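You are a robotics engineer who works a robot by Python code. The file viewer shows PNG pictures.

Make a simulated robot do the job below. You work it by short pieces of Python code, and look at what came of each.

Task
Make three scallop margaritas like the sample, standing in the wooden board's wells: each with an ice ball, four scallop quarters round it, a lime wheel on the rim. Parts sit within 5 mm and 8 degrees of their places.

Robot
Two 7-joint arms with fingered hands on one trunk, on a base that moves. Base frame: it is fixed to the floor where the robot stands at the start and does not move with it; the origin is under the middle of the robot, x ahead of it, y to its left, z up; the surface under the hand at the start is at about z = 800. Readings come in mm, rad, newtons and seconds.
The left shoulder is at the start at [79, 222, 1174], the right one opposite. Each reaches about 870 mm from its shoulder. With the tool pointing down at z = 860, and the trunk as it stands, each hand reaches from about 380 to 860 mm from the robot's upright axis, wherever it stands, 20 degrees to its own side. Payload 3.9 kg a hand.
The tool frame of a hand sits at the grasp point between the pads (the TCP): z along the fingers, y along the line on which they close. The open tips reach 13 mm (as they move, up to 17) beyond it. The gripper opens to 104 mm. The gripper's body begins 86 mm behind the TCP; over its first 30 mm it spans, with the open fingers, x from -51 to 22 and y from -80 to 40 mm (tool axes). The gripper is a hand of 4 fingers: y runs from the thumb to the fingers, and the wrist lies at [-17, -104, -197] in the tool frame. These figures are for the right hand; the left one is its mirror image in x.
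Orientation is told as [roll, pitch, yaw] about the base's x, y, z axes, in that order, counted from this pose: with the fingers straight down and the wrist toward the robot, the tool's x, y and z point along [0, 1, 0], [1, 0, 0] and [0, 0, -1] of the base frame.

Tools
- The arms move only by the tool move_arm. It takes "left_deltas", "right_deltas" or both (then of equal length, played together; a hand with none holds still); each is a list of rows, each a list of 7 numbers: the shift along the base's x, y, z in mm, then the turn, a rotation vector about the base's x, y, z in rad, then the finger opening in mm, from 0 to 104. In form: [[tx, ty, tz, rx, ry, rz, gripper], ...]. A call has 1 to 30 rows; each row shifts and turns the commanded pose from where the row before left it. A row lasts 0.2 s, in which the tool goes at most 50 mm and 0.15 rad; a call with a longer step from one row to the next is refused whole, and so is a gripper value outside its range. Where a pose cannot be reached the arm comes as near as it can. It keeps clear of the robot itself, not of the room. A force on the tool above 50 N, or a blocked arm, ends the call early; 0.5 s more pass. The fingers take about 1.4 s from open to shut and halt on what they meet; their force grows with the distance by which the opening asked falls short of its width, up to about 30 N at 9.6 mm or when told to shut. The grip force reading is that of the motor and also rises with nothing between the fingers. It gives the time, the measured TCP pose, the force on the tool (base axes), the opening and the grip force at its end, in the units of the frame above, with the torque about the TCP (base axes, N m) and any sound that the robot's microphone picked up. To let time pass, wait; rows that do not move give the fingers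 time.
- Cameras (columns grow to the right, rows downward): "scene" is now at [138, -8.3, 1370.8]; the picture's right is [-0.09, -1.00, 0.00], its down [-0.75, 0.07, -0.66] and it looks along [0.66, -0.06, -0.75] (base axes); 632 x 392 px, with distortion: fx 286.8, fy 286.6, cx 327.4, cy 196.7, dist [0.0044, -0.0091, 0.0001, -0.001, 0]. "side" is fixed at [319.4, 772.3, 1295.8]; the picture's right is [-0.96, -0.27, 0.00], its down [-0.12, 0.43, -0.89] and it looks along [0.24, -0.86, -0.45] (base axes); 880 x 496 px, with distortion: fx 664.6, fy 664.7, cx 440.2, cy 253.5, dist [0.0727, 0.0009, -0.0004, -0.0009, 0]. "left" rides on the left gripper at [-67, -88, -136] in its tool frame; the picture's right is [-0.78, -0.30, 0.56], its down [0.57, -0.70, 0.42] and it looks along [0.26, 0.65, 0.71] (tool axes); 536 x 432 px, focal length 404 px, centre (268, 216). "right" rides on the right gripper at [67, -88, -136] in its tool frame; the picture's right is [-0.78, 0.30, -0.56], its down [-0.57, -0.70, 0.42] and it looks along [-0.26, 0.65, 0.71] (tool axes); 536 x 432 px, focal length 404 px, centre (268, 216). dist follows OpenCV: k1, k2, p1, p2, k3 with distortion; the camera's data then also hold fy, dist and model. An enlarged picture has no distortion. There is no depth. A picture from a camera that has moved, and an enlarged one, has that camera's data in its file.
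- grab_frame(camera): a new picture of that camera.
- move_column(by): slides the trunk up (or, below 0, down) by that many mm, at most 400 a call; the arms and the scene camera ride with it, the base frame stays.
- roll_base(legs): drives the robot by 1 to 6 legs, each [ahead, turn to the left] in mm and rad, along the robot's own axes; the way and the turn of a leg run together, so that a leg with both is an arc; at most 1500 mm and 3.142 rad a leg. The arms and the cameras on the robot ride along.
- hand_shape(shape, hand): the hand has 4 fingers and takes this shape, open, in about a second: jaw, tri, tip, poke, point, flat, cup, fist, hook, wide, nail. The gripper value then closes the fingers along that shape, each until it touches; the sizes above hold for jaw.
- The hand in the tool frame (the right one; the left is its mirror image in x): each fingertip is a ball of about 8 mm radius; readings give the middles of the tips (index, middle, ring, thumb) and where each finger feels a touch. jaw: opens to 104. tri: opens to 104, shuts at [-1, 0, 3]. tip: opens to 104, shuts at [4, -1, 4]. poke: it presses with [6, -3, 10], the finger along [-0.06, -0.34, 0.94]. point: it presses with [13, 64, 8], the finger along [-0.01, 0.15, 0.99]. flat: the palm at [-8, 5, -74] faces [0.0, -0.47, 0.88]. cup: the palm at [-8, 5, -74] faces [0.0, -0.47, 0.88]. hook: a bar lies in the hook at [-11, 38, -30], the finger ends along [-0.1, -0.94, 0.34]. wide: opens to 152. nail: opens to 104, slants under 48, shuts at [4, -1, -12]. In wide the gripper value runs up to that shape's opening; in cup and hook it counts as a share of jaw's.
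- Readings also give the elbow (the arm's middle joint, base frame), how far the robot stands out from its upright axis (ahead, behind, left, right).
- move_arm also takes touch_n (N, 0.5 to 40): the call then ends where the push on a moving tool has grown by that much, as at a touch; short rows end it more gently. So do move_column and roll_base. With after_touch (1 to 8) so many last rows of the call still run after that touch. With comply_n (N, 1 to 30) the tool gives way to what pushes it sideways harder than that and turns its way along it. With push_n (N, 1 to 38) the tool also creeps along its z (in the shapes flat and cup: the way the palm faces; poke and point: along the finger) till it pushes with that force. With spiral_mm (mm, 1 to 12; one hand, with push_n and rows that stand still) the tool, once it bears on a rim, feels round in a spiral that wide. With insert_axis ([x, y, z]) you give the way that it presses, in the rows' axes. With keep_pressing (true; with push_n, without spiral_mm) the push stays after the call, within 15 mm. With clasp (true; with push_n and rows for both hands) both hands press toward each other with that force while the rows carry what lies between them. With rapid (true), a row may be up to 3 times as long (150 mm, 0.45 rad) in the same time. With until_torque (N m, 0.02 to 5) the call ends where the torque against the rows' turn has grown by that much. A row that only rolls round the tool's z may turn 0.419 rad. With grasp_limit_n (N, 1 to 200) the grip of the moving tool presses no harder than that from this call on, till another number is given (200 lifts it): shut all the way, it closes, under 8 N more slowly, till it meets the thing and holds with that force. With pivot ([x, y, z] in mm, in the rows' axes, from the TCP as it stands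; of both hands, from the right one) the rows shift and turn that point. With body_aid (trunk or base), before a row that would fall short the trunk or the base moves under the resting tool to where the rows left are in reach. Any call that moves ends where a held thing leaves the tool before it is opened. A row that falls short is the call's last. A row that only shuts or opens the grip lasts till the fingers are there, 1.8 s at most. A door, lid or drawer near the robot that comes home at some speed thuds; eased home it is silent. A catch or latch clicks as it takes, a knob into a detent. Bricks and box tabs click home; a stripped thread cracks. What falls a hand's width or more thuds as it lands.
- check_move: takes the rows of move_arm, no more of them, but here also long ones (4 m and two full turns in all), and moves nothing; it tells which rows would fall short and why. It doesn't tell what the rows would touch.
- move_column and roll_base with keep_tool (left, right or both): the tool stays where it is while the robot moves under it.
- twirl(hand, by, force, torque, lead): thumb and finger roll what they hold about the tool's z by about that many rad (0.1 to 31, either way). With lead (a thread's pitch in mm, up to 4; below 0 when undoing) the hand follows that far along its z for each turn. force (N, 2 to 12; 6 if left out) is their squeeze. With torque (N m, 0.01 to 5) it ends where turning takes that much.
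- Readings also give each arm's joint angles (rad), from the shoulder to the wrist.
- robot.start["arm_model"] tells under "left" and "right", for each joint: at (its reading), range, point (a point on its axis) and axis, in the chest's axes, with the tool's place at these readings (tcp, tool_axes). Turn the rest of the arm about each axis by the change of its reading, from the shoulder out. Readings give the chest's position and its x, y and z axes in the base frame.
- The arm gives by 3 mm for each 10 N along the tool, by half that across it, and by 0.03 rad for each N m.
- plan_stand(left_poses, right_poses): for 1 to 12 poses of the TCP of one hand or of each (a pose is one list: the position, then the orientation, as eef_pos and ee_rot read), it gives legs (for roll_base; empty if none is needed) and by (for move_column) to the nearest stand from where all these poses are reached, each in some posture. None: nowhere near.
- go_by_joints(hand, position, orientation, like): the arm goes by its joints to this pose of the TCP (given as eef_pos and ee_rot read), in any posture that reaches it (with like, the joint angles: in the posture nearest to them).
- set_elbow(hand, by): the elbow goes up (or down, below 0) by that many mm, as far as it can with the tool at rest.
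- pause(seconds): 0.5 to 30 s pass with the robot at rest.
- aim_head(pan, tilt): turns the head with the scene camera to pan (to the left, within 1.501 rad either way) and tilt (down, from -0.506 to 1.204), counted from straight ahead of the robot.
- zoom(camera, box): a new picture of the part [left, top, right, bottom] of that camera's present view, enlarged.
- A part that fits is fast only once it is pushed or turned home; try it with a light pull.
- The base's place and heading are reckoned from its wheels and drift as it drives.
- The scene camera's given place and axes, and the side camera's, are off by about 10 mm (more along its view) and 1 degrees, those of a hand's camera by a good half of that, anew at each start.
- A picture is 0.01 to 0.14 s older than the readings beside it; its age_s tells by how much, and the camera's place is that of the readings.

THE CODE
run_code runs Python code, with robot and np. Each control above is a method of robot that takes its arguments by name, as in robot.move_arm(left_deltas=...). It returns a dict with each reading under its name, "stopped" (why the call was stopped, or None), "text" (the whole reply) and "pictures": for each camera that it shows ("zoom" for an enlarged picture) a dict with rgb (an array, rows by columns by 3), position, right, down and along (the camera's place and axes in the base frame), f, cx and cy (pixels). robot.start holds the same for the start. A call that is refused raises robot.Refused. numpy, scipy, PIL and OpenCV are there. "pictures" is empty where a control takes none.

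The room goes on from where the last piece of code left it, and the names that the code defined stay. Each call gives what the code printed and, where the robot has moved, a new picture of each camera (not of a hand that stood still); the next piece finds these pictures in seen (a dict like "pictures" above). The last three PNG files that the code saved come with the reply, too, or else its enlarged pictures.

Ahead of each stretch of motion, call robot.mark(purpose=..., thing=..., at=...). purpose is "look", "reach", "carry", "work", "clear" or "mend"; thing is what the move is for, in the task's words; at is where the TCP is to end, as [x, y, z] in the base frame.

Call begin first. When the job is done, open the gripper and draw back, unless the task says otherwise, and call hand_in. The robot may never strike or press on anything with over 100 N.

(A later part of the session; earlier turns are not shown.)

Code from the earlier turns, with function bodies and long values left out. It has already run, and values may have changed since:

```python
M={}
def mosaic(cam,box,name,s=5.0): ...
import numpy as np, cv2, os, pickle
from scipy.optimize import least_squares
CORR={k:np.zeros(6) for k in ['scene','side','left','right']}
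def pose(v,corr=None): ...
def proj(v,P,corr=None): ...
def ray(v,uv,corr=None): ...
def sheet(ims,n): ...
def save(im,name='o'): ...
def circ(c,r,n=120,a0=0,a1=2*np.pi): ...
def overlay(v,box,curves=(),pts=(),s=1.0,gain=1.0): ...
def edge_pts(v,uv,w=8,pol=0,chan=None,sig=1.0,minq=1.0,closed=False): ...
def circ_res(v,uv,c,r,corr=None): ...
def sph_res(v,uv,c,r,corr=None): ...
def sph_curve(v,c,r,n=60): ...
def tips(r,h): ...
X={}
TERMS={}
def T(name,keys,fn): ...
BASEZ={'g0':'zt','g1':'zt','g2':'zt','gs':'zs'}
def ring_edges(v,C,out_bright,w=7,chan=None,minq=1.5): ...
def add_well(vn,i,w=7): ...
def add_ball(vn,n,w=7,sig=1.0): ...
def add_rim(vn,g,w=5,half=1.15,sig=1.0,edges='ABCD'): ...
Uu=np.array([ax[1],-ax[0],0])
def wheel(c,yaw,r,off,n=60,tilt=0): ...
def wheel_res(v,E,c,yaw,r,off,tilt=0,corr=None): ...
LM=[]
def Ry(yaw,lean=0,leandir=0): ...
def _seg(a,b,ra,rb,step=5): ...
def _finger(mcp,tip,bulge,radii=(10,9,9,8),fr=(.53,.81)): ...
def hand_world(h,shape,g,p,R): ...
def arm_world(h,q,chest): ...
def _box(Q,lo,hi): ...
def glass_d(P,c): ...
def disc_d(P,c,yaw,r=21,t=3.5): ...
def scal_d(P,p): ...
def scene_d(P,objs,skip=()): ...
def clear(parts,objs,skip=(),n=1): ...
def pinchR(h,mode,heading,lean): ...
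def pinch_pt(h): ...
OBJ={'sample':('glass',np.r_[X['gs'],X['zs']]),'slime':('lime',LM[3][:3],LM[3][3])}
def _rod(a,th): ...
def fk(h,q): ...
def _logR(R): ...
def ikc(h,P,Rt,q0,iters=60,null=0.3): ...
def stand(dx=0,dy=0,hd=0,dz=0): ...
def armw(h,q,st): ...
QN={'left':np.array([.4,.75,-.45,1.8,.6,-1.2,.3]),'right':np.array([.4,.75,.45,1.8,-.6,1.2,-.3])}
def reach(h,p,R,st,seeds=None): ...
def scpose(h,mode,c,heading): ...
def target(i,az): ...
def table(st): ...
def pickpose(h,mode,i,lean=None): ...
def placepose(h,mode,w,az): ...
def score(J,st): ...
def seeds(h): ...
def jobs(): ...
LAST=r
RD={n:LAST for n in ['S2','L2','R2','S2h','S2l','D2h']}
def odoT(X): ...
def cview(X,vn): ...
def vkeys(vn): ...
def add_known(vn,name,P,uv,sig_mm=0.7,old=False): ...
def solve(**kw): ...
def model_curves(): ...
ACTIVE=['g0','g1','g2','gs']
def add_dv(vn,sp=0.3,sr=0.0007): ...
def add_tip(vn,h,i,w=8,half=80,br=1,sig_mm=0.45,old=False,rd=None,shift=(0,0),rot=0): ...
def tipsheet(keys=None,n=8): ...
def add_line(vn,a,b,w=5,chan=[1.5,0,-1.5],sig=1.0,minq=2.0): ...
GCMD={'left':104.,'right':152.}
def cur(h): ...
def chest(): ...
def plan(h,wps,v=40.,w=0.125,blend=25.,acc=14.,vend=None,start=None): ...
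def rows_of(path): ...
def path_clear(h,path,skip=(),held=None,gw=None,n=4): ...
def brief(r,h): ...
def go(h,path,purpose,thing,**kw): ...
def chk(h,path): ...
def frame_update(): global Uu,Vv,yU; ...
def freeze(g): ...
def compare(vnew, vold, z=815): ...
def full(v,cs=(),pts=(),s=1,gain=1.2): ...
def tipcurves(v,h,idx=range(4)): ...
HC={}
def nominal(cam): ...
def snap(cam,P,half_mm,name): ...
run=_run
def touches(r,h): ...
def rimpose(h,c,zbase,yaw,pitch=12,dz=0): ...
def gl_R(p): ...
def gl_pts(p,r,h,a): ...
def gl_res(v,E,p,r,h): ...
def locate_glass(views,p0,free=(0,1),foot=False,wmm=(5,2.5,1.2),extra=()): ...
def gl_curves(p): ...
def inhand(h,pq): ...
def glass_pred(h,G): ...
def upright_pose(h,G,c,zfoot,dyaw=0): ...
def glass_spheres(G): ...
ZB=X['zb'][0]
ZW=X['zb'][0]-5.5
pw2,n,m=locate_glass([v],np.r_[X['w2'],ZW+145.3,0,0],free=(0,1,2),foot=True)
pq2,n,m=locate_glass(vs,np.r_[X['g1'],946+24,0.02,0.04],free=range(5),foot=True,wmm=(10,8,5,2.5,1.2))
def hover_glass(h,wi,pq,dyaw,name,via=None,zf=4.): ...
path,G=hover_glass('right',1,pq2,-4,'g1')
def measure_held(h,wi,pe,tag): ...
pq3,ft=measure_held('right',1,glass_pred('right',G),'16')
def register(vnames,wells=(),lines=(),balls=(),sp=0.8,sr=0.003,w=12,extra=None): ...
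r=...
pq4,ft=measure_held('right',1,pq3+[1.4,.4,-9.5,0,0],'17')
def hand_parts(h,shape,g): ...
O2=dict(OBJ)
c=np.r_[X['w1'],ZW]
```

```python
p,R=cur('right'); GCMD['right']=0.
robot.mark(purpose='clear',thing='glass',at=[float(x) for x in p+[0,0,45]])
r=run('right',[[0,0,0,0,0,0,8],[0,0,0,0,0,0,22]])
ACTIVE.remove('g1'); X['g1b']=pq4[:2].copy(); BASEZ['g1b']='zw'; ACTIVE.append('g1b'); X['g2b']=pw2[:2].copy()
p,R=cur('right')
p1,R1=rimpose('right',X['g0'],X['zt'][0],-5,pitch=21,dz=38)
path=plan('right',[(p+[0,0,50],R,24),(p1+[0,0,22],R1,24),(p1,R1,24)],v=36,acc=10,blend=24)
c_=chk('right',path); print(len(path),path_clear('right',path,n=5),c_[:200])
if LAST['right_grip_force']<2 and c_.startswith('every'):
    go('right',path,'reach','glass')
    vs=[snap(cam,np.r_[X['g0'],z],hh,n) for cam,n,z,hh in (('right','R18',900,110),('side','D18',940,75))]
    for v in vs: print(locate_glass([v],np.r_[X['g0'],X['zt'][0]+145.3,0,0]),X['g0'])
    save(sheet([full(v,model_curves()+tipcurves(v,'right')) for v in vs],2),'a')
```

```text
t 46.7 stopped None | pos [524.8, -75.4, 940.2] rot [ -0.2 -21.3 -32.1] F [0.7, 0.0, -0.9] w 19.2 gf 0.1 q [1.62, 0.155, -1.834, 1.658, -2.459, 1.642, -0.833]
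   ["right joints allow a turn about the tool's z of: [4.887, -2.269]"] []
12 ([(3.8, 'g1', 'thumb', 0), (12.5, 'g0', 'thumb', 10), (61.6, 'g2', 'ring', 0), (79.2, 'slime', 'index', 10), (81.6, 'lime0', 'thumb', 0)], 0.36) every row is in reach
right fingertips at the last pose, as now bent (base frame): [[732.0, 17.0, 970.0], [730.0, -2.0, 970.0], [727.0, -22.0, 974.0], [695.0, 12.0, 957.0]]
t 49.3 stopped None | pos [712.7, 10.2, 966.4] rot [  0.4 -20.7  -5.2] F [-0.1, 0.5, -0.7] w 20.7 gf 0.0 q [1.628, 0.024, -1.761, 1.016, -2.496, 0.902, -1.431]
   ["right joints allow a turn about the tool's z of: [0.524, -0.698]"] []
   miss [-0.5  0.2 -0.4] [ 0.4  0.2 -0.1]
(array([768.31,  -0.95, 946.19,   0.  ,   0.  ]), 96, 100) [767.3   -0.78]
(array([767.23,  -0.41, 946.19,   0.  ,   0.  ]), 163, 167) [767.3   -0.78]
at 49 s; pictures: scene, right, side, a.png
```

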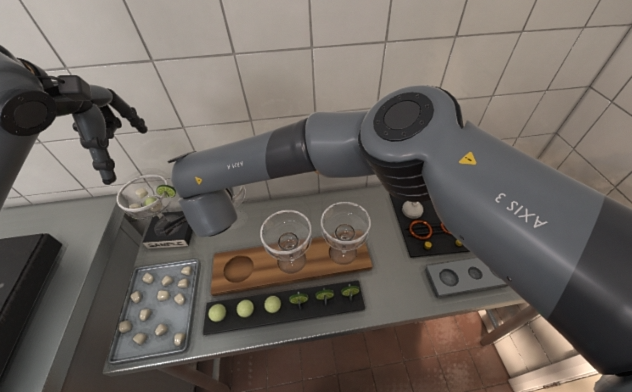

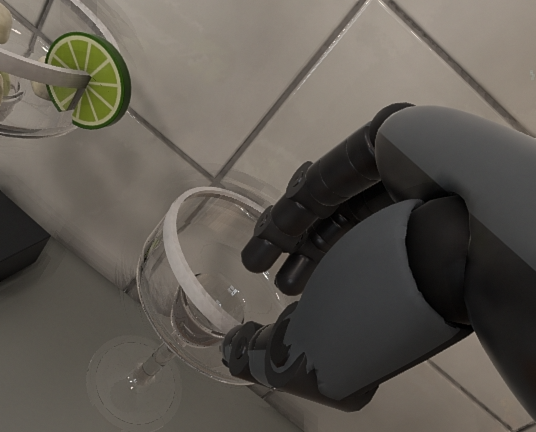

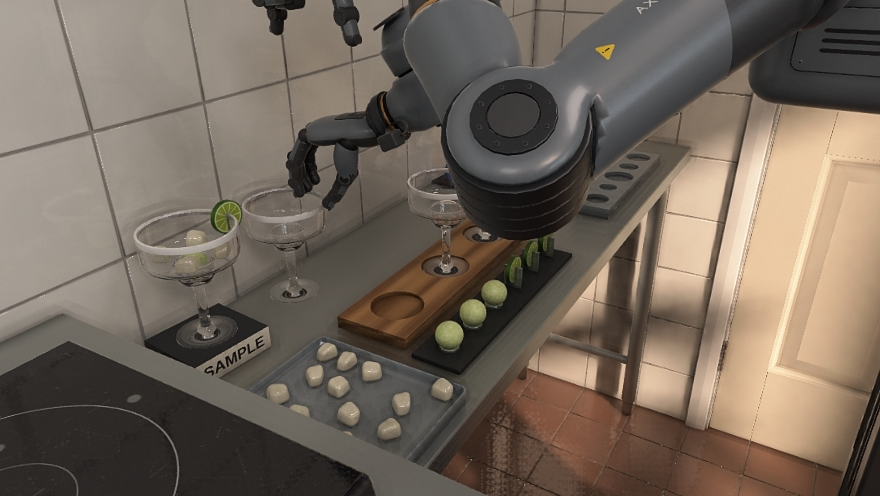

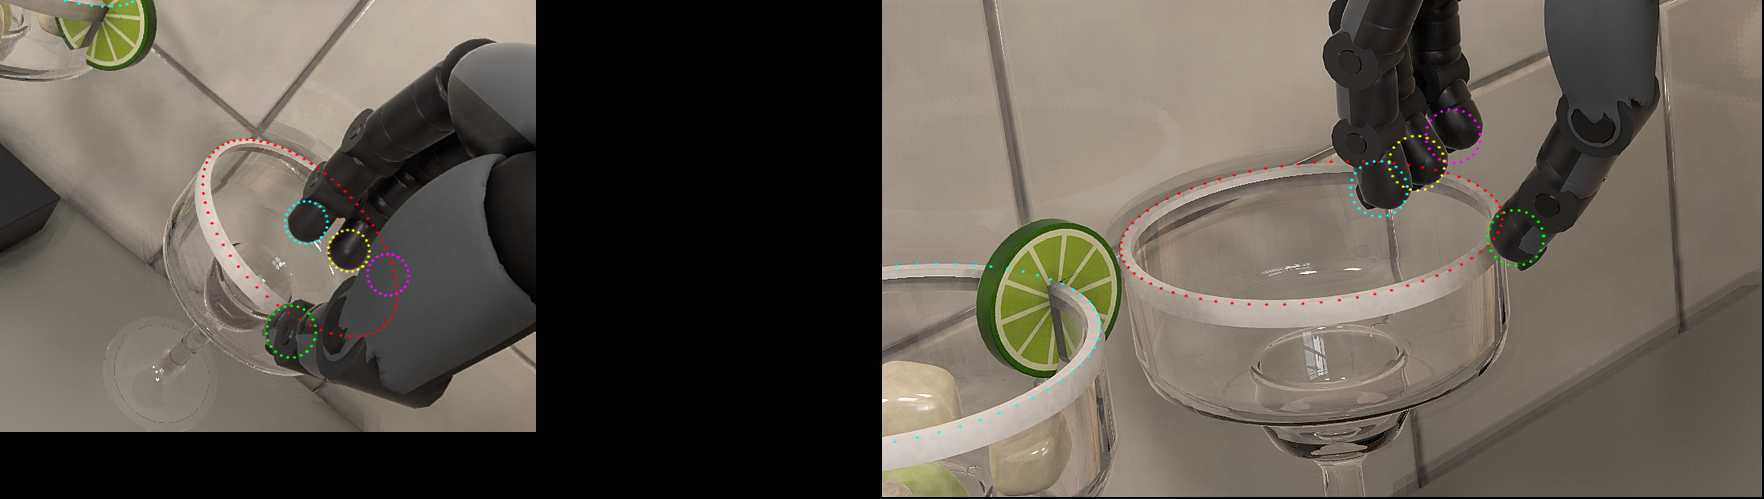

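```python
p1,R1=rimpose('right',X['g0'],X['zt'][0],-5,pitch=21); p1=p1-1.5*Uu
path=plan('right',[(p1,R1,22)],v=12,acc=6); c_=chk('right',path); assert c_.startswith('every'),c_
go('right',path,'reach','glass')
r=run('right',[[0,0,0,0,0,0,0],[0,0,0,0,0,0,0]],grasp_limit_n=20); touches(r,'right')
assert r['right_grip_force']>15 and not r['stopped']
robot.mark(purpose='carry',thing='glass',at=[float(x) for x in rimpose('right',X['w0'],ZW,-5)[0]])
r=run('right',[[0,0,2,0,0,0,0],[0,0,4,0,0,0,0],[-2,.5,7,0,0,0,0],[-3,.7,8,0,0,0,0],[-3,.7,7,0,0,0,0],[-2,.5,4,0,0,0,0]]); touches(r,'right'); print(r['right_wrist_torque'])
vs=[snap(cam,np.r_[X['g0'],905],105,n) for cam,n in (('right','R19'),('side','D19'))]
pq2,n,m=locate_glass(vs,np.r_[X['g0']+[-13,3],946+31,0.0,0.01],free=range(5),foot=True,wmm=(8,5,2.5,1.2)); print(pq2[:3],np.degrees(pq2[3:]),n,m)
assert n>200 and r['right_force'][2]<-1
path,G=hover_glass('right',0,pq2,-3,'g0')
go('right',path,'carry','glass')
pq3,ft=measure_held('right',0,glass_pred('right',G),'20')
```

```text
t 50.8 stopped None | pos [710.5, 9.4, 928.7] rot [  0.1 -21.3  -5.1] F [-0.4, 0.8, 0.4] w 21.3 gf 0.1 q [1.508, -0.021, -1.726, 0.942, -2.63, 0.899, -1.435]
   ["right joints allow a turn about the tool's z of: [0.524, -0.873]"] []
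   miss [-1.3 -0.9 -0.1] [ 0.  -0.3 -0.1]
t 52.3 stopped None | pos [710.3, 9.9, 928.2] rot [  0.2 -21.1  -5.1] F [0.5, 0.4, 0.7] w 0.1 gf 20.2 q [1.506, -0.023, -1.724, 0.939, -2.627, 0.895, -1.438]
   ["right joints allow a turn about the tool's z of: [0.524, -0.873]"] ['right_touch: [[9.2, 1.8, 0.9], [-10.9, 0.6, 1.0], [-35.5, 11.9, -1.8], [0.1, -1.3, 4.1]]']
   tips [[6.4, 5.9, 4.1], [-10.6, 7.1, 2.6], [-30.8, 17.3, 0.1], [-0.3, -7.8, 2.3]] ['right_touch: [[9.2, 1.8, 0.9], [-10.9, 0.6, 1.0], [-35.5, 11.9, -1.8], [0.1, -1.3, 4.1]]']
t 53.9 stopped None | pos [701.9, 12.4, 962.7] rot [ -0.5 -21.2  -4.7] F [-0.2, 0.3, -2.3] w 0.1 gf 20.0 q [1.58, 0.044, -1.705, 1.072, -2.578, 0.967, -1.443]
   ["right joints allow a turn about the tool's z of: [0.698, -0.873]"] ['right_touch: [[8.7, 1.5, 2.0], [-11.0, 0.9, 1.9], [-35.2, 11.6, -2.1], [-0.1, -2.1, 4.8]]']
   tips [[6.4, 5.9, 4.1], [-10.6, 7.1, 2.6], [-30.8, 17.3, 0.1], [-0.3, -7.8, 2.3]] ['right_touch: [[8.7, 1.5, 2.0], [-11.0, 0.9, 1.9], [-35.2, 11.6, -2.1], [-0.1, -2.1, 4.8]]']
[0.01, 0.13, -0.02]
[754.23   6.37 979.51] [-1.63  0.69] 258 336
12 ([(4.0, 'board', 'held', 10), (22.4, 'table', 'held', 10), (24.1, 'g1', 'held', 9), (25.0, 'wall', 'held', 0), (36.8, 'slime', 'held', 0), (39.8, 'slate', 'held', 10)], 0.31) every row is in reach
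right fingertips at the last pose, as 
t 56.4 stopped None | pos [544.1, 32.1, 950.1] rot [  1.3 -21.9  -8.5] F [-0.1, -0.2, -1.2] w 0.1 gf 19.9 q [1.599, 0.079, -1.758, 1.616, -2.674, 1.419, -1.072]
   ["right joints allow a turn about the tool's z of: [1.396, -1.92]"] ['right_touch: [[9.0, 1.9, 1.9], [-11.5, 0.7, 1.3], [-35.5, 12.0, -2.5], [-0.2, -2.2, 4.9]]']
   miss [-0.2  0.5 -1.3] [-0.1 -0.1 -0.2]
([-0.2, 0.6, -0.9], [-0.07, -0.03, -0.04]) ([0.1, 0.1, -0.0], [0.0, -0.0, -0.02])
[595.74  22.71 967.49] [595.2   20.5  967.52] [ 0.52 -0.02] 431 534
foot [595.26  21.83 822.23] off [-0.75 -0.58] above floor 8.409426992751719
at 56 s; pictures: scene, right, side, a.png
```

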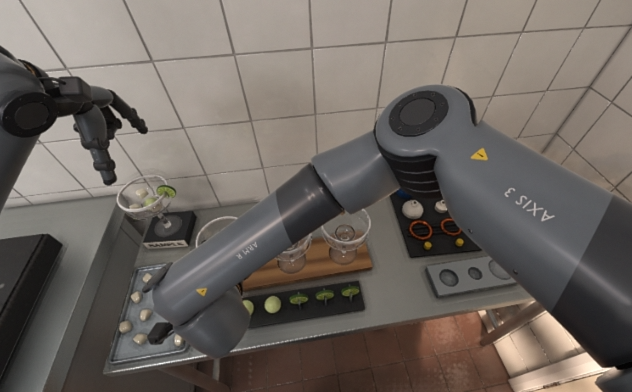

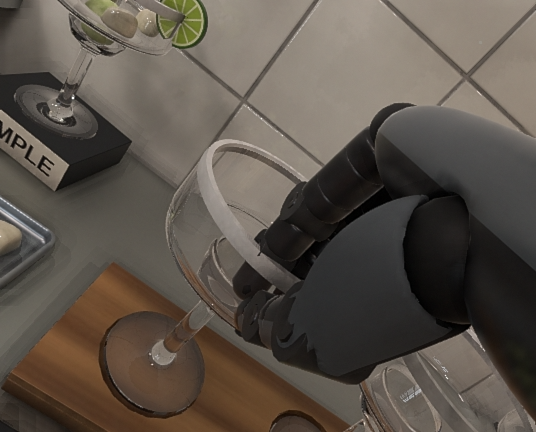

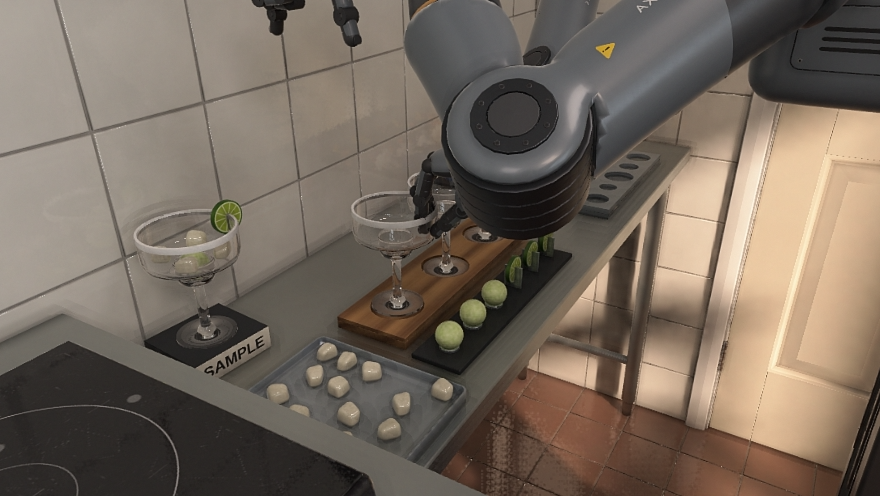

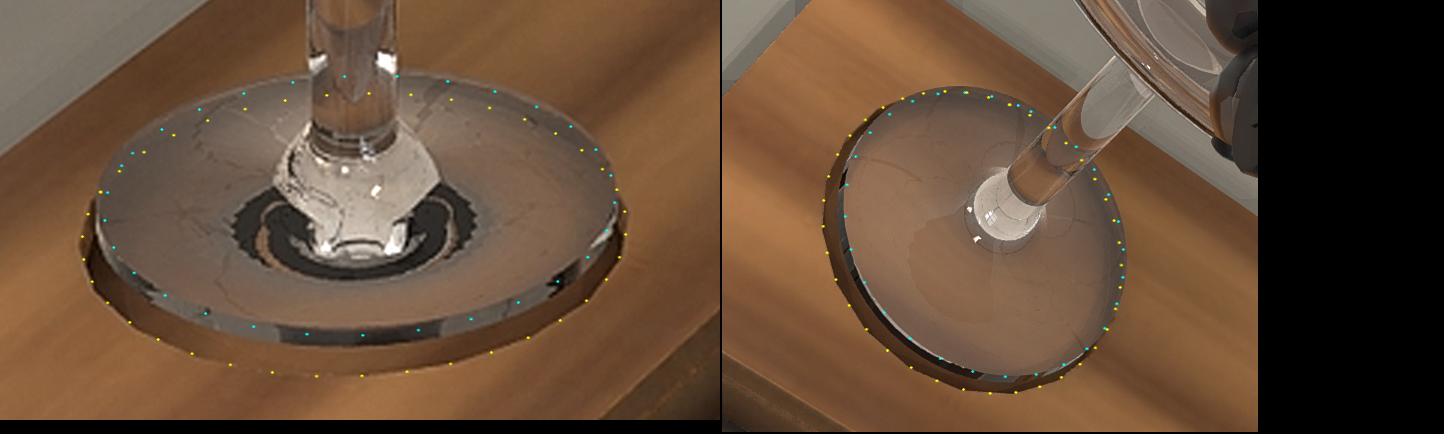

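```python
robot.mark(purpose='carry',thing='glass',at=[float(x) for x in cur('right')[0]+[.8,1,-9]])
r=run('right',[[.6,.7,-.8,0,0,0,0],[.2,.3,-2,0,0,0,0],[0,0,-2.7,0,0,0,0],[0,0,-2,0,0,0,0],[0,0,-1.2,0,0,0,0],[0,0,-.7,0,0,0,0]],touch_n=2); print(r['right_wrist_torque'])
pq4,ft=measure_held('right',0,pq3+[.8,1,-8.8,0,0],'21')
```

```text
t 58.0 stopped None | pos [542.5, 32.8, 941.1] rot [  1.4 -21.8  -8.5] F [-0.2, 0.6, -2.7] w 0.1 gf 19.8 q [1.587, 0.063, -1.768, 1.593, -2.684, 1.412, -1.066]
   ["right joints allow a turn about the tool's z of: [1.396, -1.92]"] ['right_touch: [[8.7, 2.1, 2.2], [-10.5, 0.9, 0.6], [-35.3, 12.0, -2.6], [-0.2, -2.3, 5.3]]']
[0.04, 0.12, -0.03]
([0.2, 0.1, -0.6], [0.02, 0.07, -0.01]) ([0.1, 0.1, -0.0], [-0.0, -0.0, -0.01])
[596.    21.5  958.72] [595.87  21.92 959.71] [ 0.43 -0.16] 441 524
foot [596.27  23.   814.41] off [0.26 0.59] above floor 0.5936108909497761
at 58 s; pictures: scene, right, side, a.png
```

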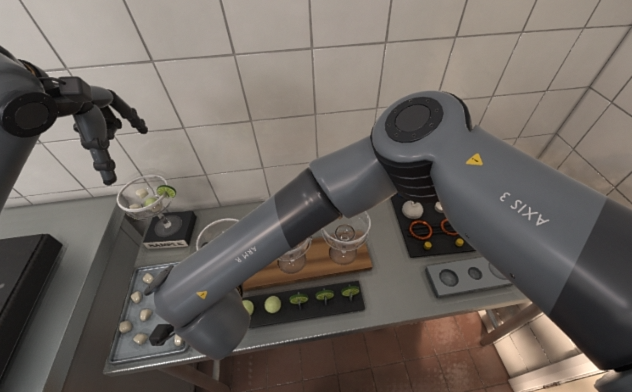

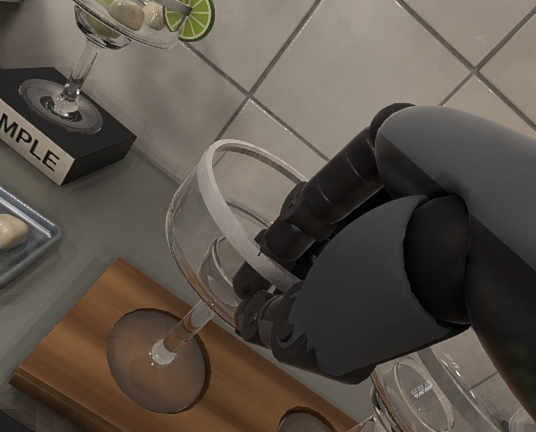

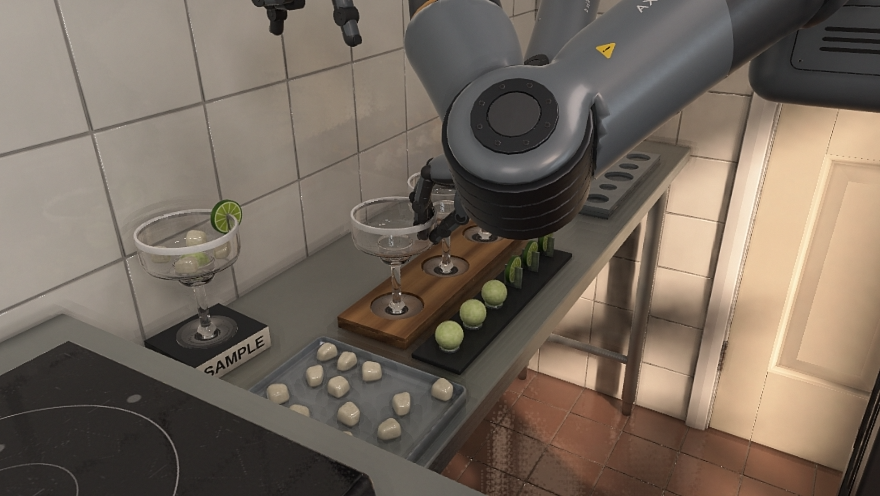

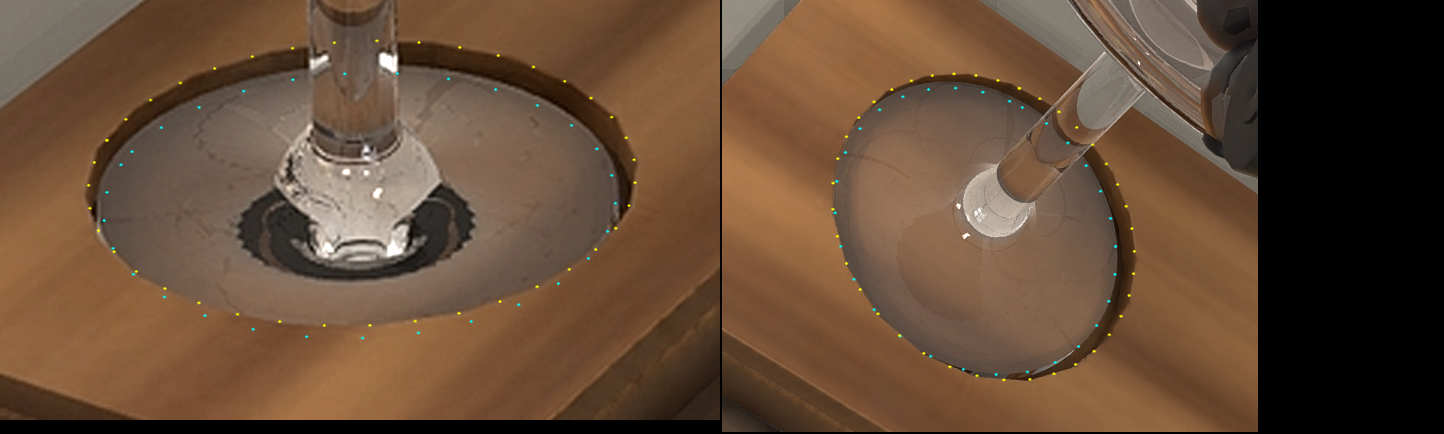

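```python
LEAN={'I':22,'O':25}
st=chest(); LS=[]
for w in (0,1,2):
    for az,m in ((208,'I'),(298,'I'),(28,'O'),(118,'I')):
        p,R=placepose('left',m,w,az); q,e,mm=reach('left',p,R,st,seeds('left')); parts=hand_world('left','tip',30,p,R); parts.update(armw('left',q,st)); LS.append(np.vstack(list(parts.values()))[::3])
        print(w,az,round(e,1),round(mm,2),end=' | ')
LS=np.vstack(LS); LS=np.vstack([LS,LS+[0,0,80,0]]); print()
best=[]; q0=np.array(LAST['right_joint angles']); rng=np.random.default_rng(0)
Gs=np.array([np.r_[X['w%d'%i],935] for i in range(3)])
for it in range(1500):
    p=np.array([rng.uniform(330,640),rng.uniform(-650,-400),rng.uniform(1020,1250)]); yaw=rng.uniform(-10,45); lean=rng.uniform(0,35); ld=rng.uniform(180,300); R=Ry(yaw,lean,ld)
    Rc=R@HC['right'][1]; v=dict(position=p+R@HC['right'][0],right=Rc[:,0],down=Rc[:,1],along=Rc[:,2],f=403.5,cx=268.,cy=216.,cam='right'); uv=proj(v,Gs)
    ok=(uv[:,0]>35)&(uv[:,1]>35)&(((uv[:,0]<190)&(uv[:,1]<390))|((uv[:,1]<100)&(uv[:,0]<330)))
    if ok.sum()<3: continue
    q,e,m=reach('right',p,R,st,[QN['right']])
    if e>2 or m<.25: continue
    parts=hand_world('right','jaw',24,p,R); parts.update(armw('right',q,st)); S=np.vstack(list(parts.values()))[::3]
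    d=(np.linalg.norm(S[:,None,:3]-LS[None,:,:3],axis=2)-S[:,None,3]-LS[None,:,3]).min(); cl=clear(parts,OBJ)[0][0]
    if d>70 and cl>70: best.append((round(m,2),round(d),p.round(0),round(yaw),round(lean),round(ld),uv.round(0).tolist(),q))
best.sort(key=lambda b:-b[0])
for b in best[:8]: print(b)
```

```text
0 208 0.0 0.57 | 0 298 0.0 0.51 | 0 28 0.0 0.41 | 0 118 0.0 0.33 | 1 208 0.0 0.58 | 1 298 0.0 0.49 | 1 28 0.0 0.53 | 1 118 0.0 0.35 | 2 208 0.0 0.78 | 2 298 0.0 0.32 | 2 28 0.0 0.77 | 2 118 0.2 0.22 |
at 58 s; pictures: none, as the robot has not moved
```

```python
best=[]
for it in range(6000):
    p=np.array([rng.uniform(380,620),rng.uniform(-620,-400),rng.uniform(1020,1230)]); yaw=rng.uniform(-25,35); lean=rng.uniform(0,35); ld=rng.uniform(150,330); R=Ry(yaw,lean,ld)
    Rc=R@HC['right'][1]; v=dict(position=p+R@HC['right'][0],right=Rc[:,0],down=Rc[:,1],along=Rc[:,2],f=403.5,cx=268.,cy=216.,cam='right'); uv=proj(v,Gs)
    ok=(uv[:,0]>35)&(uv[:,1]>35)&(((uv[:,0]<190)&(uv[:,1]<390))|((uv[:,1]<100)&(uv[:,0]<330)))
    if ok.sum()<2: continue
    q,e,m=reach('right',p,R,st,[QN['right']])
    if e>2 or m<.15: continue
    parts=hand_world('right','jaw',24,p,R); parts.update(armw('right',q,st)); S=np.vstack(list(parts.values()))[::3]
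    d=(np.linalg.norm(S[:,None,:3]-LS[None,:,:3],axis=2)-S[:,None,3]-LS[None,:,3]).min(); cl=clear(parts,OBJ)[0][0]
    if d>50 and cl>70: best.append((round(m,2),round(d),p.round(0),round(yaw),round(lean),round(ld),uv.round(0).tolist(),q))
best.sort(key=lambda b:-b[0]); print(len(best))
for b in best[:8]: print(b)
```

```text
0
at 58 s; pictures: none, as the robot has not moved
```

```python
ACTIVE.remove('g0'); X['g0b']=X['w0']+[.3,.6]; BASEZ['g0b']='zw'; ACTIVE.append('g0b'); OBJ['g0']=('glass',np.r_[X['g0b'],ZW-.4])
def pinch_at(g): return np.array([-(4.5+(g-23)*0.022),-.3,3.3])
def ballpose(c,yaw,lean=12,dz=0): R=Ry(yaw,lean,yaw-90); return np.asarray(c)+[0,0,dz]-R@pinch_at(36),R
for yaw in (-70,-45,-20,0,20):
    row=[]
    for i in (2,1,0):
        p,R=ballpose(X['ball%d'%i],yaw,dz=1.5); q,e,m=reach('left',p,R,st,seeds('left')); parts=hand_world('left','tip',48,p,R); parts.update(armw('left',q,st))
        p2,R2_=ballpose(np.r_[X['w%d'%i],ZW+115.5],yaw); q2,e2,m2=reach('left',p2,R2_,st,seeds('left'))
        row.append((round(m,2),clear(parts,OBJ,['ball%d'%i,'slate'])[0][:2],round(m2,2),clear(hand_world('left','tip',42,p2,R2_),OBJ)[0]))
    print(yaw,row)
pp=np.array([470,-570,1130.]); print(reach('right',pp,Ry(-20),st,[QN['right']]))
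```

```text
-70 [(0.4, (2.2, 'lime0'), 0.73, (2.0, 'g2', 'index')), (0.35, (8.4, 'ball2'), 0.48, (2.0, 'g1', 'index')), (0.35, (8.4, 'ball1'), 0.38, (2.0, 'g0', 'index'))]
-45 [(0.46, (18.4, 'lime0'), 0.65, (2.0, 'g2', 'index')), (0.39, (7.7, 'g0'), 0.53, (2.0, 'g1', 'index')), (0.37, (18.2, 'g0'), 0.38, (2.0, 'g0', 'index'))]
-20 [(0.55, (17.2, 'board'), 0.39, (2.0, 'g2', 'index')), (0.47, (11.6, 'g0'), 0.49, (2.0, 'g1', 'index')), (0.42, (14.6, 'board'), 0.46, (2.0, 'g0', 'index'))]
0 [(0.57, (17.0, 'board'), 0.22, (2.0, 'g2', 'index')), (0.56, (15.6, 'g0'), 0.34, (2.0, 'g1', 'index')), (0.49, (14.2, 'g0'), 0.46, (2.0, 'g0', 'index'))]
20 [(0.39, (20.1, 'board'), 0.07, (1.9, 'g2', 'index')), (0.48, (12.8, 'g0'), 0.19, (2.0, 'g1', 'index')), (0.56, (13.9, 'g0'), 0.32, (2.0, 'g0', 'index'))]
(array([ 0.43,  1.74, -0.48,  1.68, -1.55,  0.86, -2.89]), np.float64(5.116301715158716e-06), 0.11353183852382509)
at 58 s; pictures: none, as the robot has not moved
```

```python
p,R=cur('right'); GCMD['right']=0.
robot.mark(purpose='clear',thing='glass',at=[470.,-530.,1130.])
r=run('right',[[0,0,-.9,0,0,0,0],[0,0,0,0,0,0,8],[0,0,0,0,0,0,22]])
p,R=cur('right')
pr=plan('right',[(p+[0,0,60],R,26),(np.array([510,-150,1090.]),Ry(-20,12,160),30),(np.array([470,-530,1130.]),Ry(-32),40)],v=46,acc=12,blend=50)
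pb,Rb_=ballpose(X['ball2'],-30,dz=1.5)
pl=plan('left',[(pb+[-10,15,190],Rb_,60),(pb+[-4,1,70],Rb_,52),(pb+[0,0,36],Rb_,50)],v=44,acc=12,blend=40)
print(len(pr),path_clear('right',pr),chk('right',pr)[:80]); print(len(pl),path_clear('left',pl))
ra,la=rows_of(pr),rows_of(pl); delay=10
la=[[0,0,0,0,0,0,GCMD['left']]]*delay+la; n=max(len(ra),len(la)); ra+=[[0,0,0,0,0,0,ra[-1][6]]]*(n-len(ra)); la+=[[0,0,0,0,0,0,la[-1][6]]]*(n-len(la))
c_=robot.check_move(left_deltas=la,right_deltas=ra)['text']; print(n,c_[:200])
# distance between the two hands along the way
pl2=[pl[0]]*delay+pl; dm=[]
for j in range(n):
    a=pr[min(j,len(pr)-1)]; b=pl2[min(j,len(pl2)-1)]
    A=np.vstack(list(hand_world('right','jaw',26,a[0],a[1]).values())); B=np.vstack(list(hand_world('left','tip',60,b[0],b[1]).values()))
    dm.append((np.linalg.norm(A[:,None,:3]-B[None,:,:3],axis=2)-A[:,None,3]-B[None,:,3]).min())
print(np.round(dm))
if c_.startswith('every') and min(dm)>25 and LAST['right_grip_force']<2:
    robot.mark(purpose='reach',thing='ice ball',at=[float(x) for x in pb])
    LAST=robot.move_arm(left_deltas=la,right_deltas=ra); GCMD.update(left=la[-1][6],right=ra[-1][6]); brief(LAST,'left'); brief(LAST,'right'); print(cur('left')[0]-pl[-1][0],LAST['left_fingertips'])
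```

```text
t 59.9 stopped None | pos [544.1, 33.3, 940.5] rot [  1.4 -21.8  -8.5] F [0.0, -0.5, -0.4] w 22.3 gf 0.1 q [1.585, 0.059, -1.768, 1.59, -2.684, 1.41, -1.068]
   ["right joints allow a turn about the tool's z of: [1.396, -1.92]"] []
19 ([(-0.1, 'g0', 'ring', 0), (43.0, 'g1', 'ring', 0), (85.0, 'ball1', 'thumb', 0), (92.3, 'ball0', 'thumb', 0)], 0.28) every row is in reach
right fingertips at the last pose, as now bent (base frame
15 ([(18.9, 'g1', 'index', 11), (23.2, 'ball2', 'index', 13), (32.9, 'g0', 'ring', 13), (35.8, 'lime0', 'index', 13)], np.float64(-86.47))
24 every row is in reach
left fingertips at the last pose, as now bent (base frame): [[517.0, -65.0, 866.0], [471.0, -24.0, 918.0], [476.0, -7.0, 930.0], [421.0, 4.0, 870.0]]
right fingertips at the last
[170. 163. 147. 129. 136. 159. 177. 170. 175. 196. 224. 249. 270. 287. 305. 329. 348. 360. 364. 368. 379. 392. 400. 407.]
t 65.4 stopped None | pos [473.0, -25.1, 873.0] rot [ 12.   0. -30.] F [-0.3, 0.5, 0.4] w 68.1 gf 0.1 q [-0.276, 0.325, -0.763, 2.129, -0.438, -1.239, 0.501]
   ["left joints allow a turn about the tool's z of: [4.887, -0.873]", "right joints allow a turn about the tool's z of: [5.76, -0.349]"] []
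t 65.4 stopped None | pos [470.7, -531.7, 1128.5] rot [  0.2  -0.3 -31.9] F [-0.8, -0.8, 0.2] w 40.2 gf 0.1 q [1.691, 1.826, -1.775, 1.869, -1.738, 0.867, -2.384]
   ["left joints allow a turn about the tool's z of: [4.887, -0.873]", "right joints allow a turn about the tool's z of: [5.76, -0.349]"] []
[1.06 1.99 1.79] [[-10.5, 43.0, 4.8], [10.3, -3.6, -45.9], [29.8, -6.4, -52.4], [0.3, -34.5, 3.6]]
at 65 s; pictures: scene, right, left, side
```

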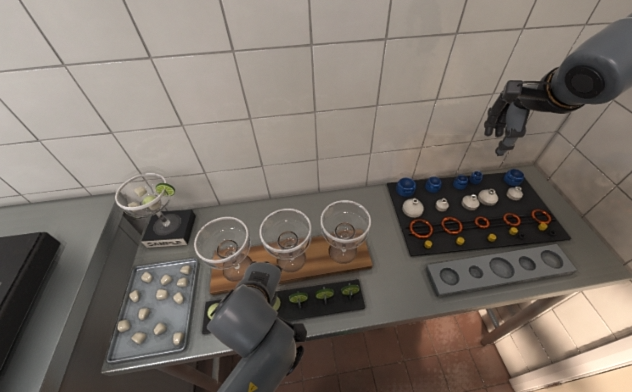

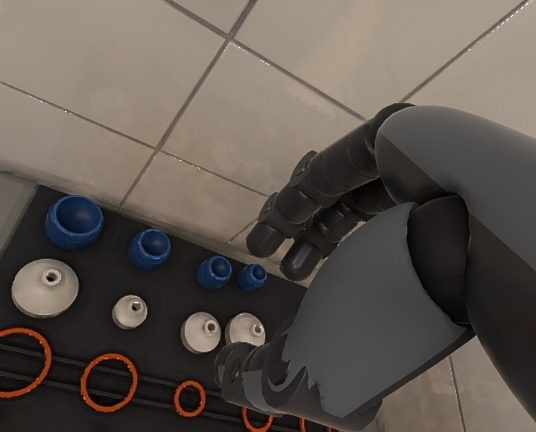

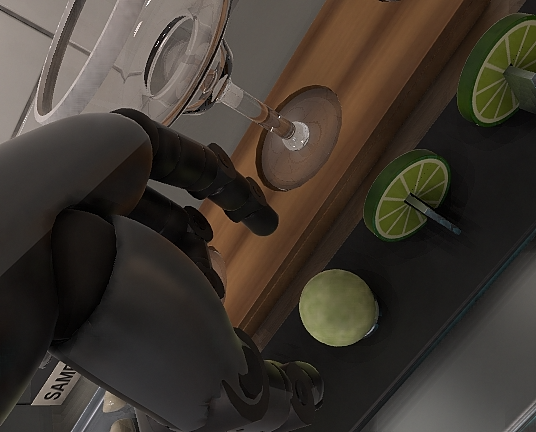

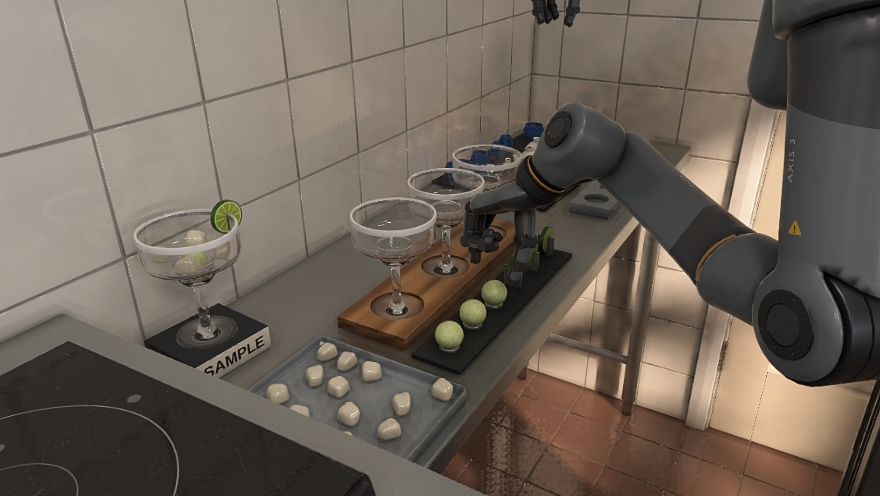

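```python
r=robot.grab_frame(camera='left'); print(r.keys()); print(r['text'][:600])
mosaic('left',[190,0,536,432],'L22',2); mosaic('scene',[190,195,380,300],'S22',6); mosaic('side',[340,135,560,360],'D22',4)
for n in ('L22','S22','D22'): RD[n]=LAST
for n in ('L22','S22'): add_dv(n,.4,.0012)
X['zw'][0]=813.4; T('zw',['zw','zb'],lambda X:(X['zb']-X['zw']-5.6)/.5)
for i in range(3): X['lime%d'%i]=np.r_[odoT(X)[0]@LM[i][:3]+odoT(X)[1]-[0,0,1],np.degrees(LM[i][3])]
X['Rp']=np.array([19.3])
def add_lime(vn,i,w=5,sig=1.):
    v=M[vn]; n='lime%d'%i; p=X[n]; E=ring_edges(v,wheel(p[:3],np.radians(p[3]),X['Rp'][0],-3.5,90),-1,w,chan=[.5,.5,.5],minq=3)
    TERMS.pop(('lime',vn,i),None)
    if len(E)<15: return 0
    s=least_squares(lambda q:np.r_[wheel_res(v,E+q,p[:3],np.radians(p[3]),X['Rp'][0],-3.5),q*.03],[0,0.],loss='cauchy',f_scale=.7); E=E[np.abs(s.fun[:-2])<1.5]
    if len(E)<15: return 0
    T(('lime',vn,i),vkeys(vn)+[n,'Rp'],lambda X:wheel_res(v,E,X[n][:3],np.radians(X[n][3]),X['Rp'][0],-3.5,0,cview(X,vn))/(sig*np.sqrt(len(E)/8))); return len(E)
for rep in range(3):
    w=(9,5,3)[rep]; c=[]
    for vn in ('S0','D0','S2'):
        for i in range(3): c.append(add_lime(vn,i,min(w,5)))
    for i in (0,1): c.append(add_lime('L22',i,w))
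    c.append(len(add_ball('L22','ball2',w))); add_well('L22',1,w)
    for g in ('g0b','g1b','g2b'): c+=add_rim('S22',g,w)+add_rim('D22',g,w)
    for i in range(3): add_ball('D22','ball%d'%i,w)
    solve(verbose=rep==2,show=['zt','zb','zw','g0b','g1b','g2b','w0','w1','w2','ball0','ball1','ball2','lime0','lime1','lime2'])
print(c)
v=M['L22']; save(full(v,[sph_curve(v,X['ball2'],18)]+[wheel(X['lime%d'%i][:3],np.radians(X['lime%d'%i][3]),19.3,-3.5) for i in (0,1)]+tipcurves(v,'left',(0,3))+[circ(np.r_[X['w1'],X['zb']],37.7,40)]),'a')
v=M['D22']; save(full(v,model_curves()+tipcurves(v,'left',(0,3))),'b')
```

```text
dict_keys(['stopped', 'text', 'taken', 'pictures'])
taken
L22 (864, 692, 3) 6 807.0 156.0 432.0
S22 (626, 1137, 3) 4 1709.5 821.0 10.0
D22 (902, 881, 3) 2 2663.8 401.0 475.0
cost 144.2655270348737 it 3
scene [-6.25  0.18 14.74] [-1.04  0.29  1.34] sd [0.57 0.53 0.66] [0.05 0.05 0.04]
side [ 2.4  -6.9  -2.08] [-0.18 -0.63 -0.07] sd [1.02 0.53 0.98] [0.02 0.05 0.04]
left [-2.4  -2.6   5.57] [-0.57  0.02 -0.12] sd [0.5  0.5  0.57] [0.08 0.07 0.06]
right [ 3.12 -0.68  4.06] [0.13 0.02 0.37] sd [0.48 0.38 0.55] [0.07 0.07 0.05]
zt [800.98] [0.46]
zb [819.32] [0.4]
zw [813.46] [0.49]
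g0b [596.4   23.75] [0.48 0.68]
g1b [ 562.3  -109.38] [0.43 0.71]
g2b [ 529.75 -240.68] [0.44 0.77]
w0 [596.02  22.46] [0.43 0.42]
w1 [ 563.2 -108.4] [0.38 0.38]
w2 [ 530.33 -239.21] [0.37 0.4 ]
ball0 [502.65  89.08 829.48] [0.47 0.44 0.41]
ball1 [486.15  29.37 829.5 ] [0.44 0.42 0.42]
ball2 [469.68 -30.42 829.39] [0.42 0.4  0.41]
lime0 [453.95 -89.32 839.08 -15.47] [0.41 0.4  0.44 0.32]
lime1 [ 437.99 -147.1   839.14  -15.63] [0.4  0.41 0.45 0.34]
lime2 [ 422.04 -204.96  839.1   -15.56] [0.4  0.43 0.48 0.4 ]
big []
[87, 86, 85, 70, 69, 70, 87, 87, 86, 87, 58, 53, 50, 50, 45, 36, 50, 50, 50, 45, 50, 50, 38, 44, 50, 50, 50, 43, 50, 50, 41, 44, 50, 48, 50, 37]
at 66 s; pictures: a.png, b.png
```

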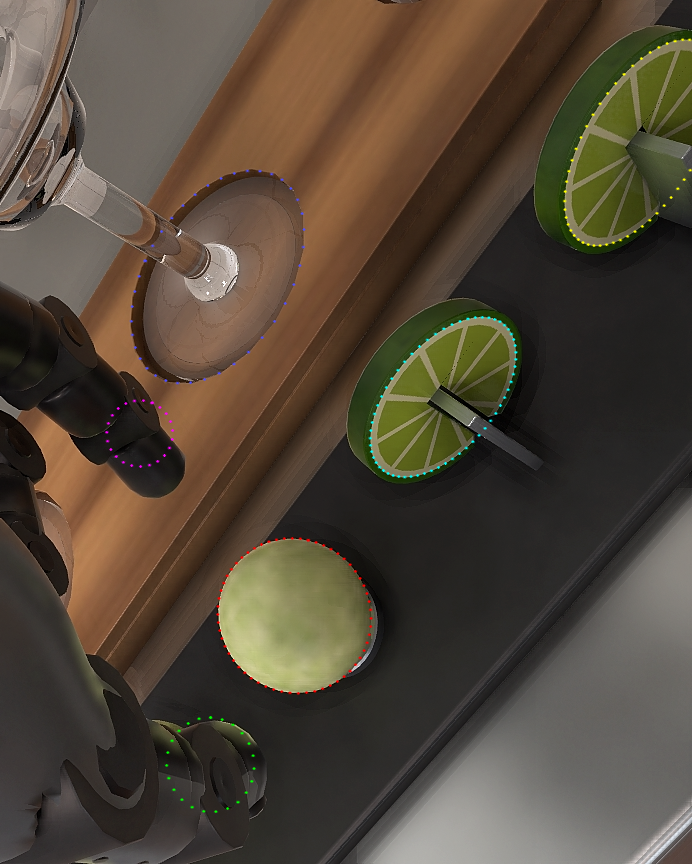

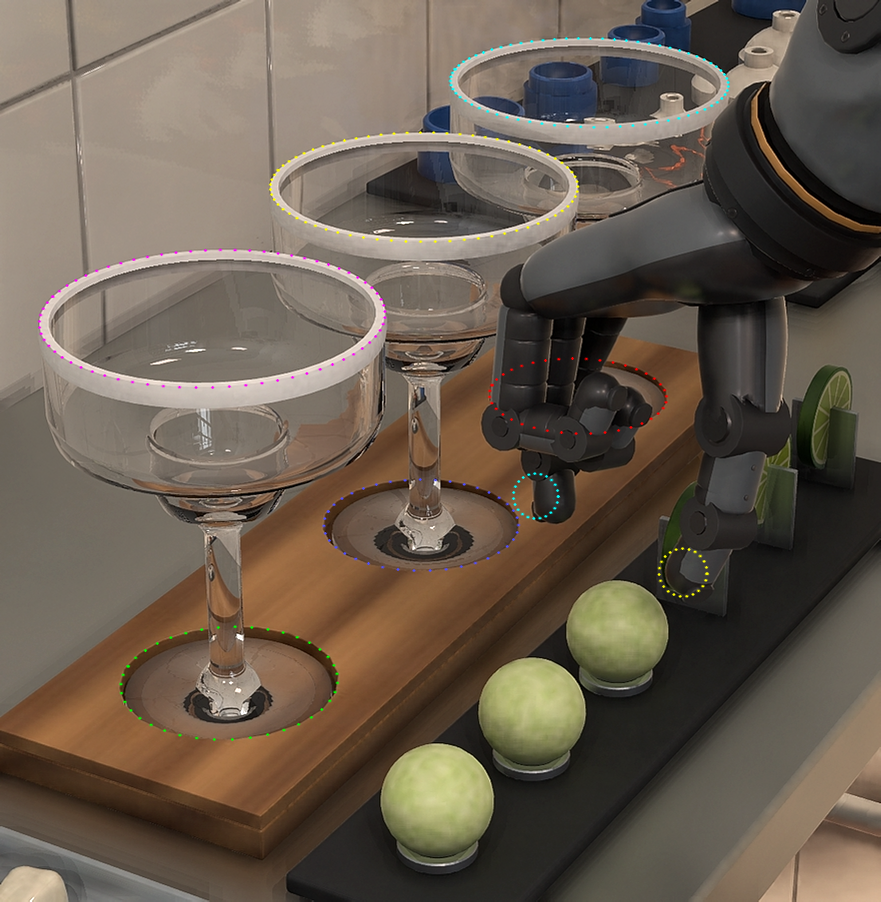

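```python
for i in range(3):
    OBJ['g%d'%i]=('glass',np.r_[X['g%db'%i],X['zw']]); OBJ['ball%d'%i]=('ball',X['ball%d'%i].copy()); OBJ['lime%d'%i]=('lime',X['lime%d'%i][:3].copy(),np.radians(X['lime%d'%i][3]))
ZW=X['zw'][0]; frame_update()
def setg(path,g,k0=1):
    """one step of the opening, from row k0 on"""
    return [(p,R,(path[0][2] if j<k0 else g)) for j,(p,R,_) in enumerate(path)]
pb,Rb_=ballpose(X['ball2'],-30,dz=1.5)
path=setg(plan('left',[(pb,Rb_,50)],v=14,acc=7),50)
print(path_clear('left',path,['ball2']))
go('left',path,'reach','ice ball'); touches(LAST,'left')
tp=tips(LAST,'left'); mid=(tp[0]+tp[3])/2; print('mid - ball',mid-X['ball2'])
if np.linalg.norm((mid-X['ball2'])[:2])<3:
    r=run('left',[[0,0,0,0,0,0,0]],grasp_limit_n=5); touches(r,'left')
v=snap('left',X['ball2'],45,'L23'); v2=snap('side',X['ball2']+[0,0,15],45,'D23')
save(sheet([full(a,tipcurves(a,'left',(0,3))+[sph_curve(a,X['ball2'],18)]) for a in (v,v2)],2),'a')
```

```text
([(13.5, 'slate', 'index', 4), (17.7, 'board', 'index', 4), (19.8, 'g1', 'index', 0), (21.5, 'table', 'index', 4)], 0.39)
t 67.1 stopped None | pos [470.7, -27.0, 833.2] rot [ 12.    0.1 -30. ] F [0.9, 0.4, -0.5] w 48.7 gf 0.1 q [-0.286, 0.321, -0.768, 2.016, -0.471, -1.133, 0.557]
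   ["left joints allow a turn about the tool's z of: [4.887, -0.873]"] []
   miss [-1.2  0.1 -1.9] [0.1 0.1 0. ]
   tips [[-9.9, 31.9, 3.9], [10.3, -3.6, -45.9], [29.9, -7.1, -54.4], [0.3, -34.5, 3.6]] []
mid - ball [-2.07  0.68 -0.86]
t 68.6 stopped None | pos [470.9, -27.1, 833.4] rot [ 12.    0.1 -30. ] F [0.2, -0.1, -0.1] w 29.8 gf 4.9 q [-0.286, 0.321, -0.768, 2.016, -0.469, -1.133, 0.557]
   ["left joints allow a turn about the tool's z of: [4.887, -0.873]"] ['left_touch: [[-7.2, 16.3, 4.2], -, -, [-0.7, -19.0, 2.9]]']
   tips [[-9.1, 21.1, 4.6], [11.6, -3.1, -51.0], [30.3, -7.1, -59.3], [0.4, -24.6, 3.6]] ['left_touch: [[-7.2, 16.3, 4.2], -, -, [-0.7, -19.0, 2.9]]']
at 69 s; pictures: scene, left, side, a.png
```

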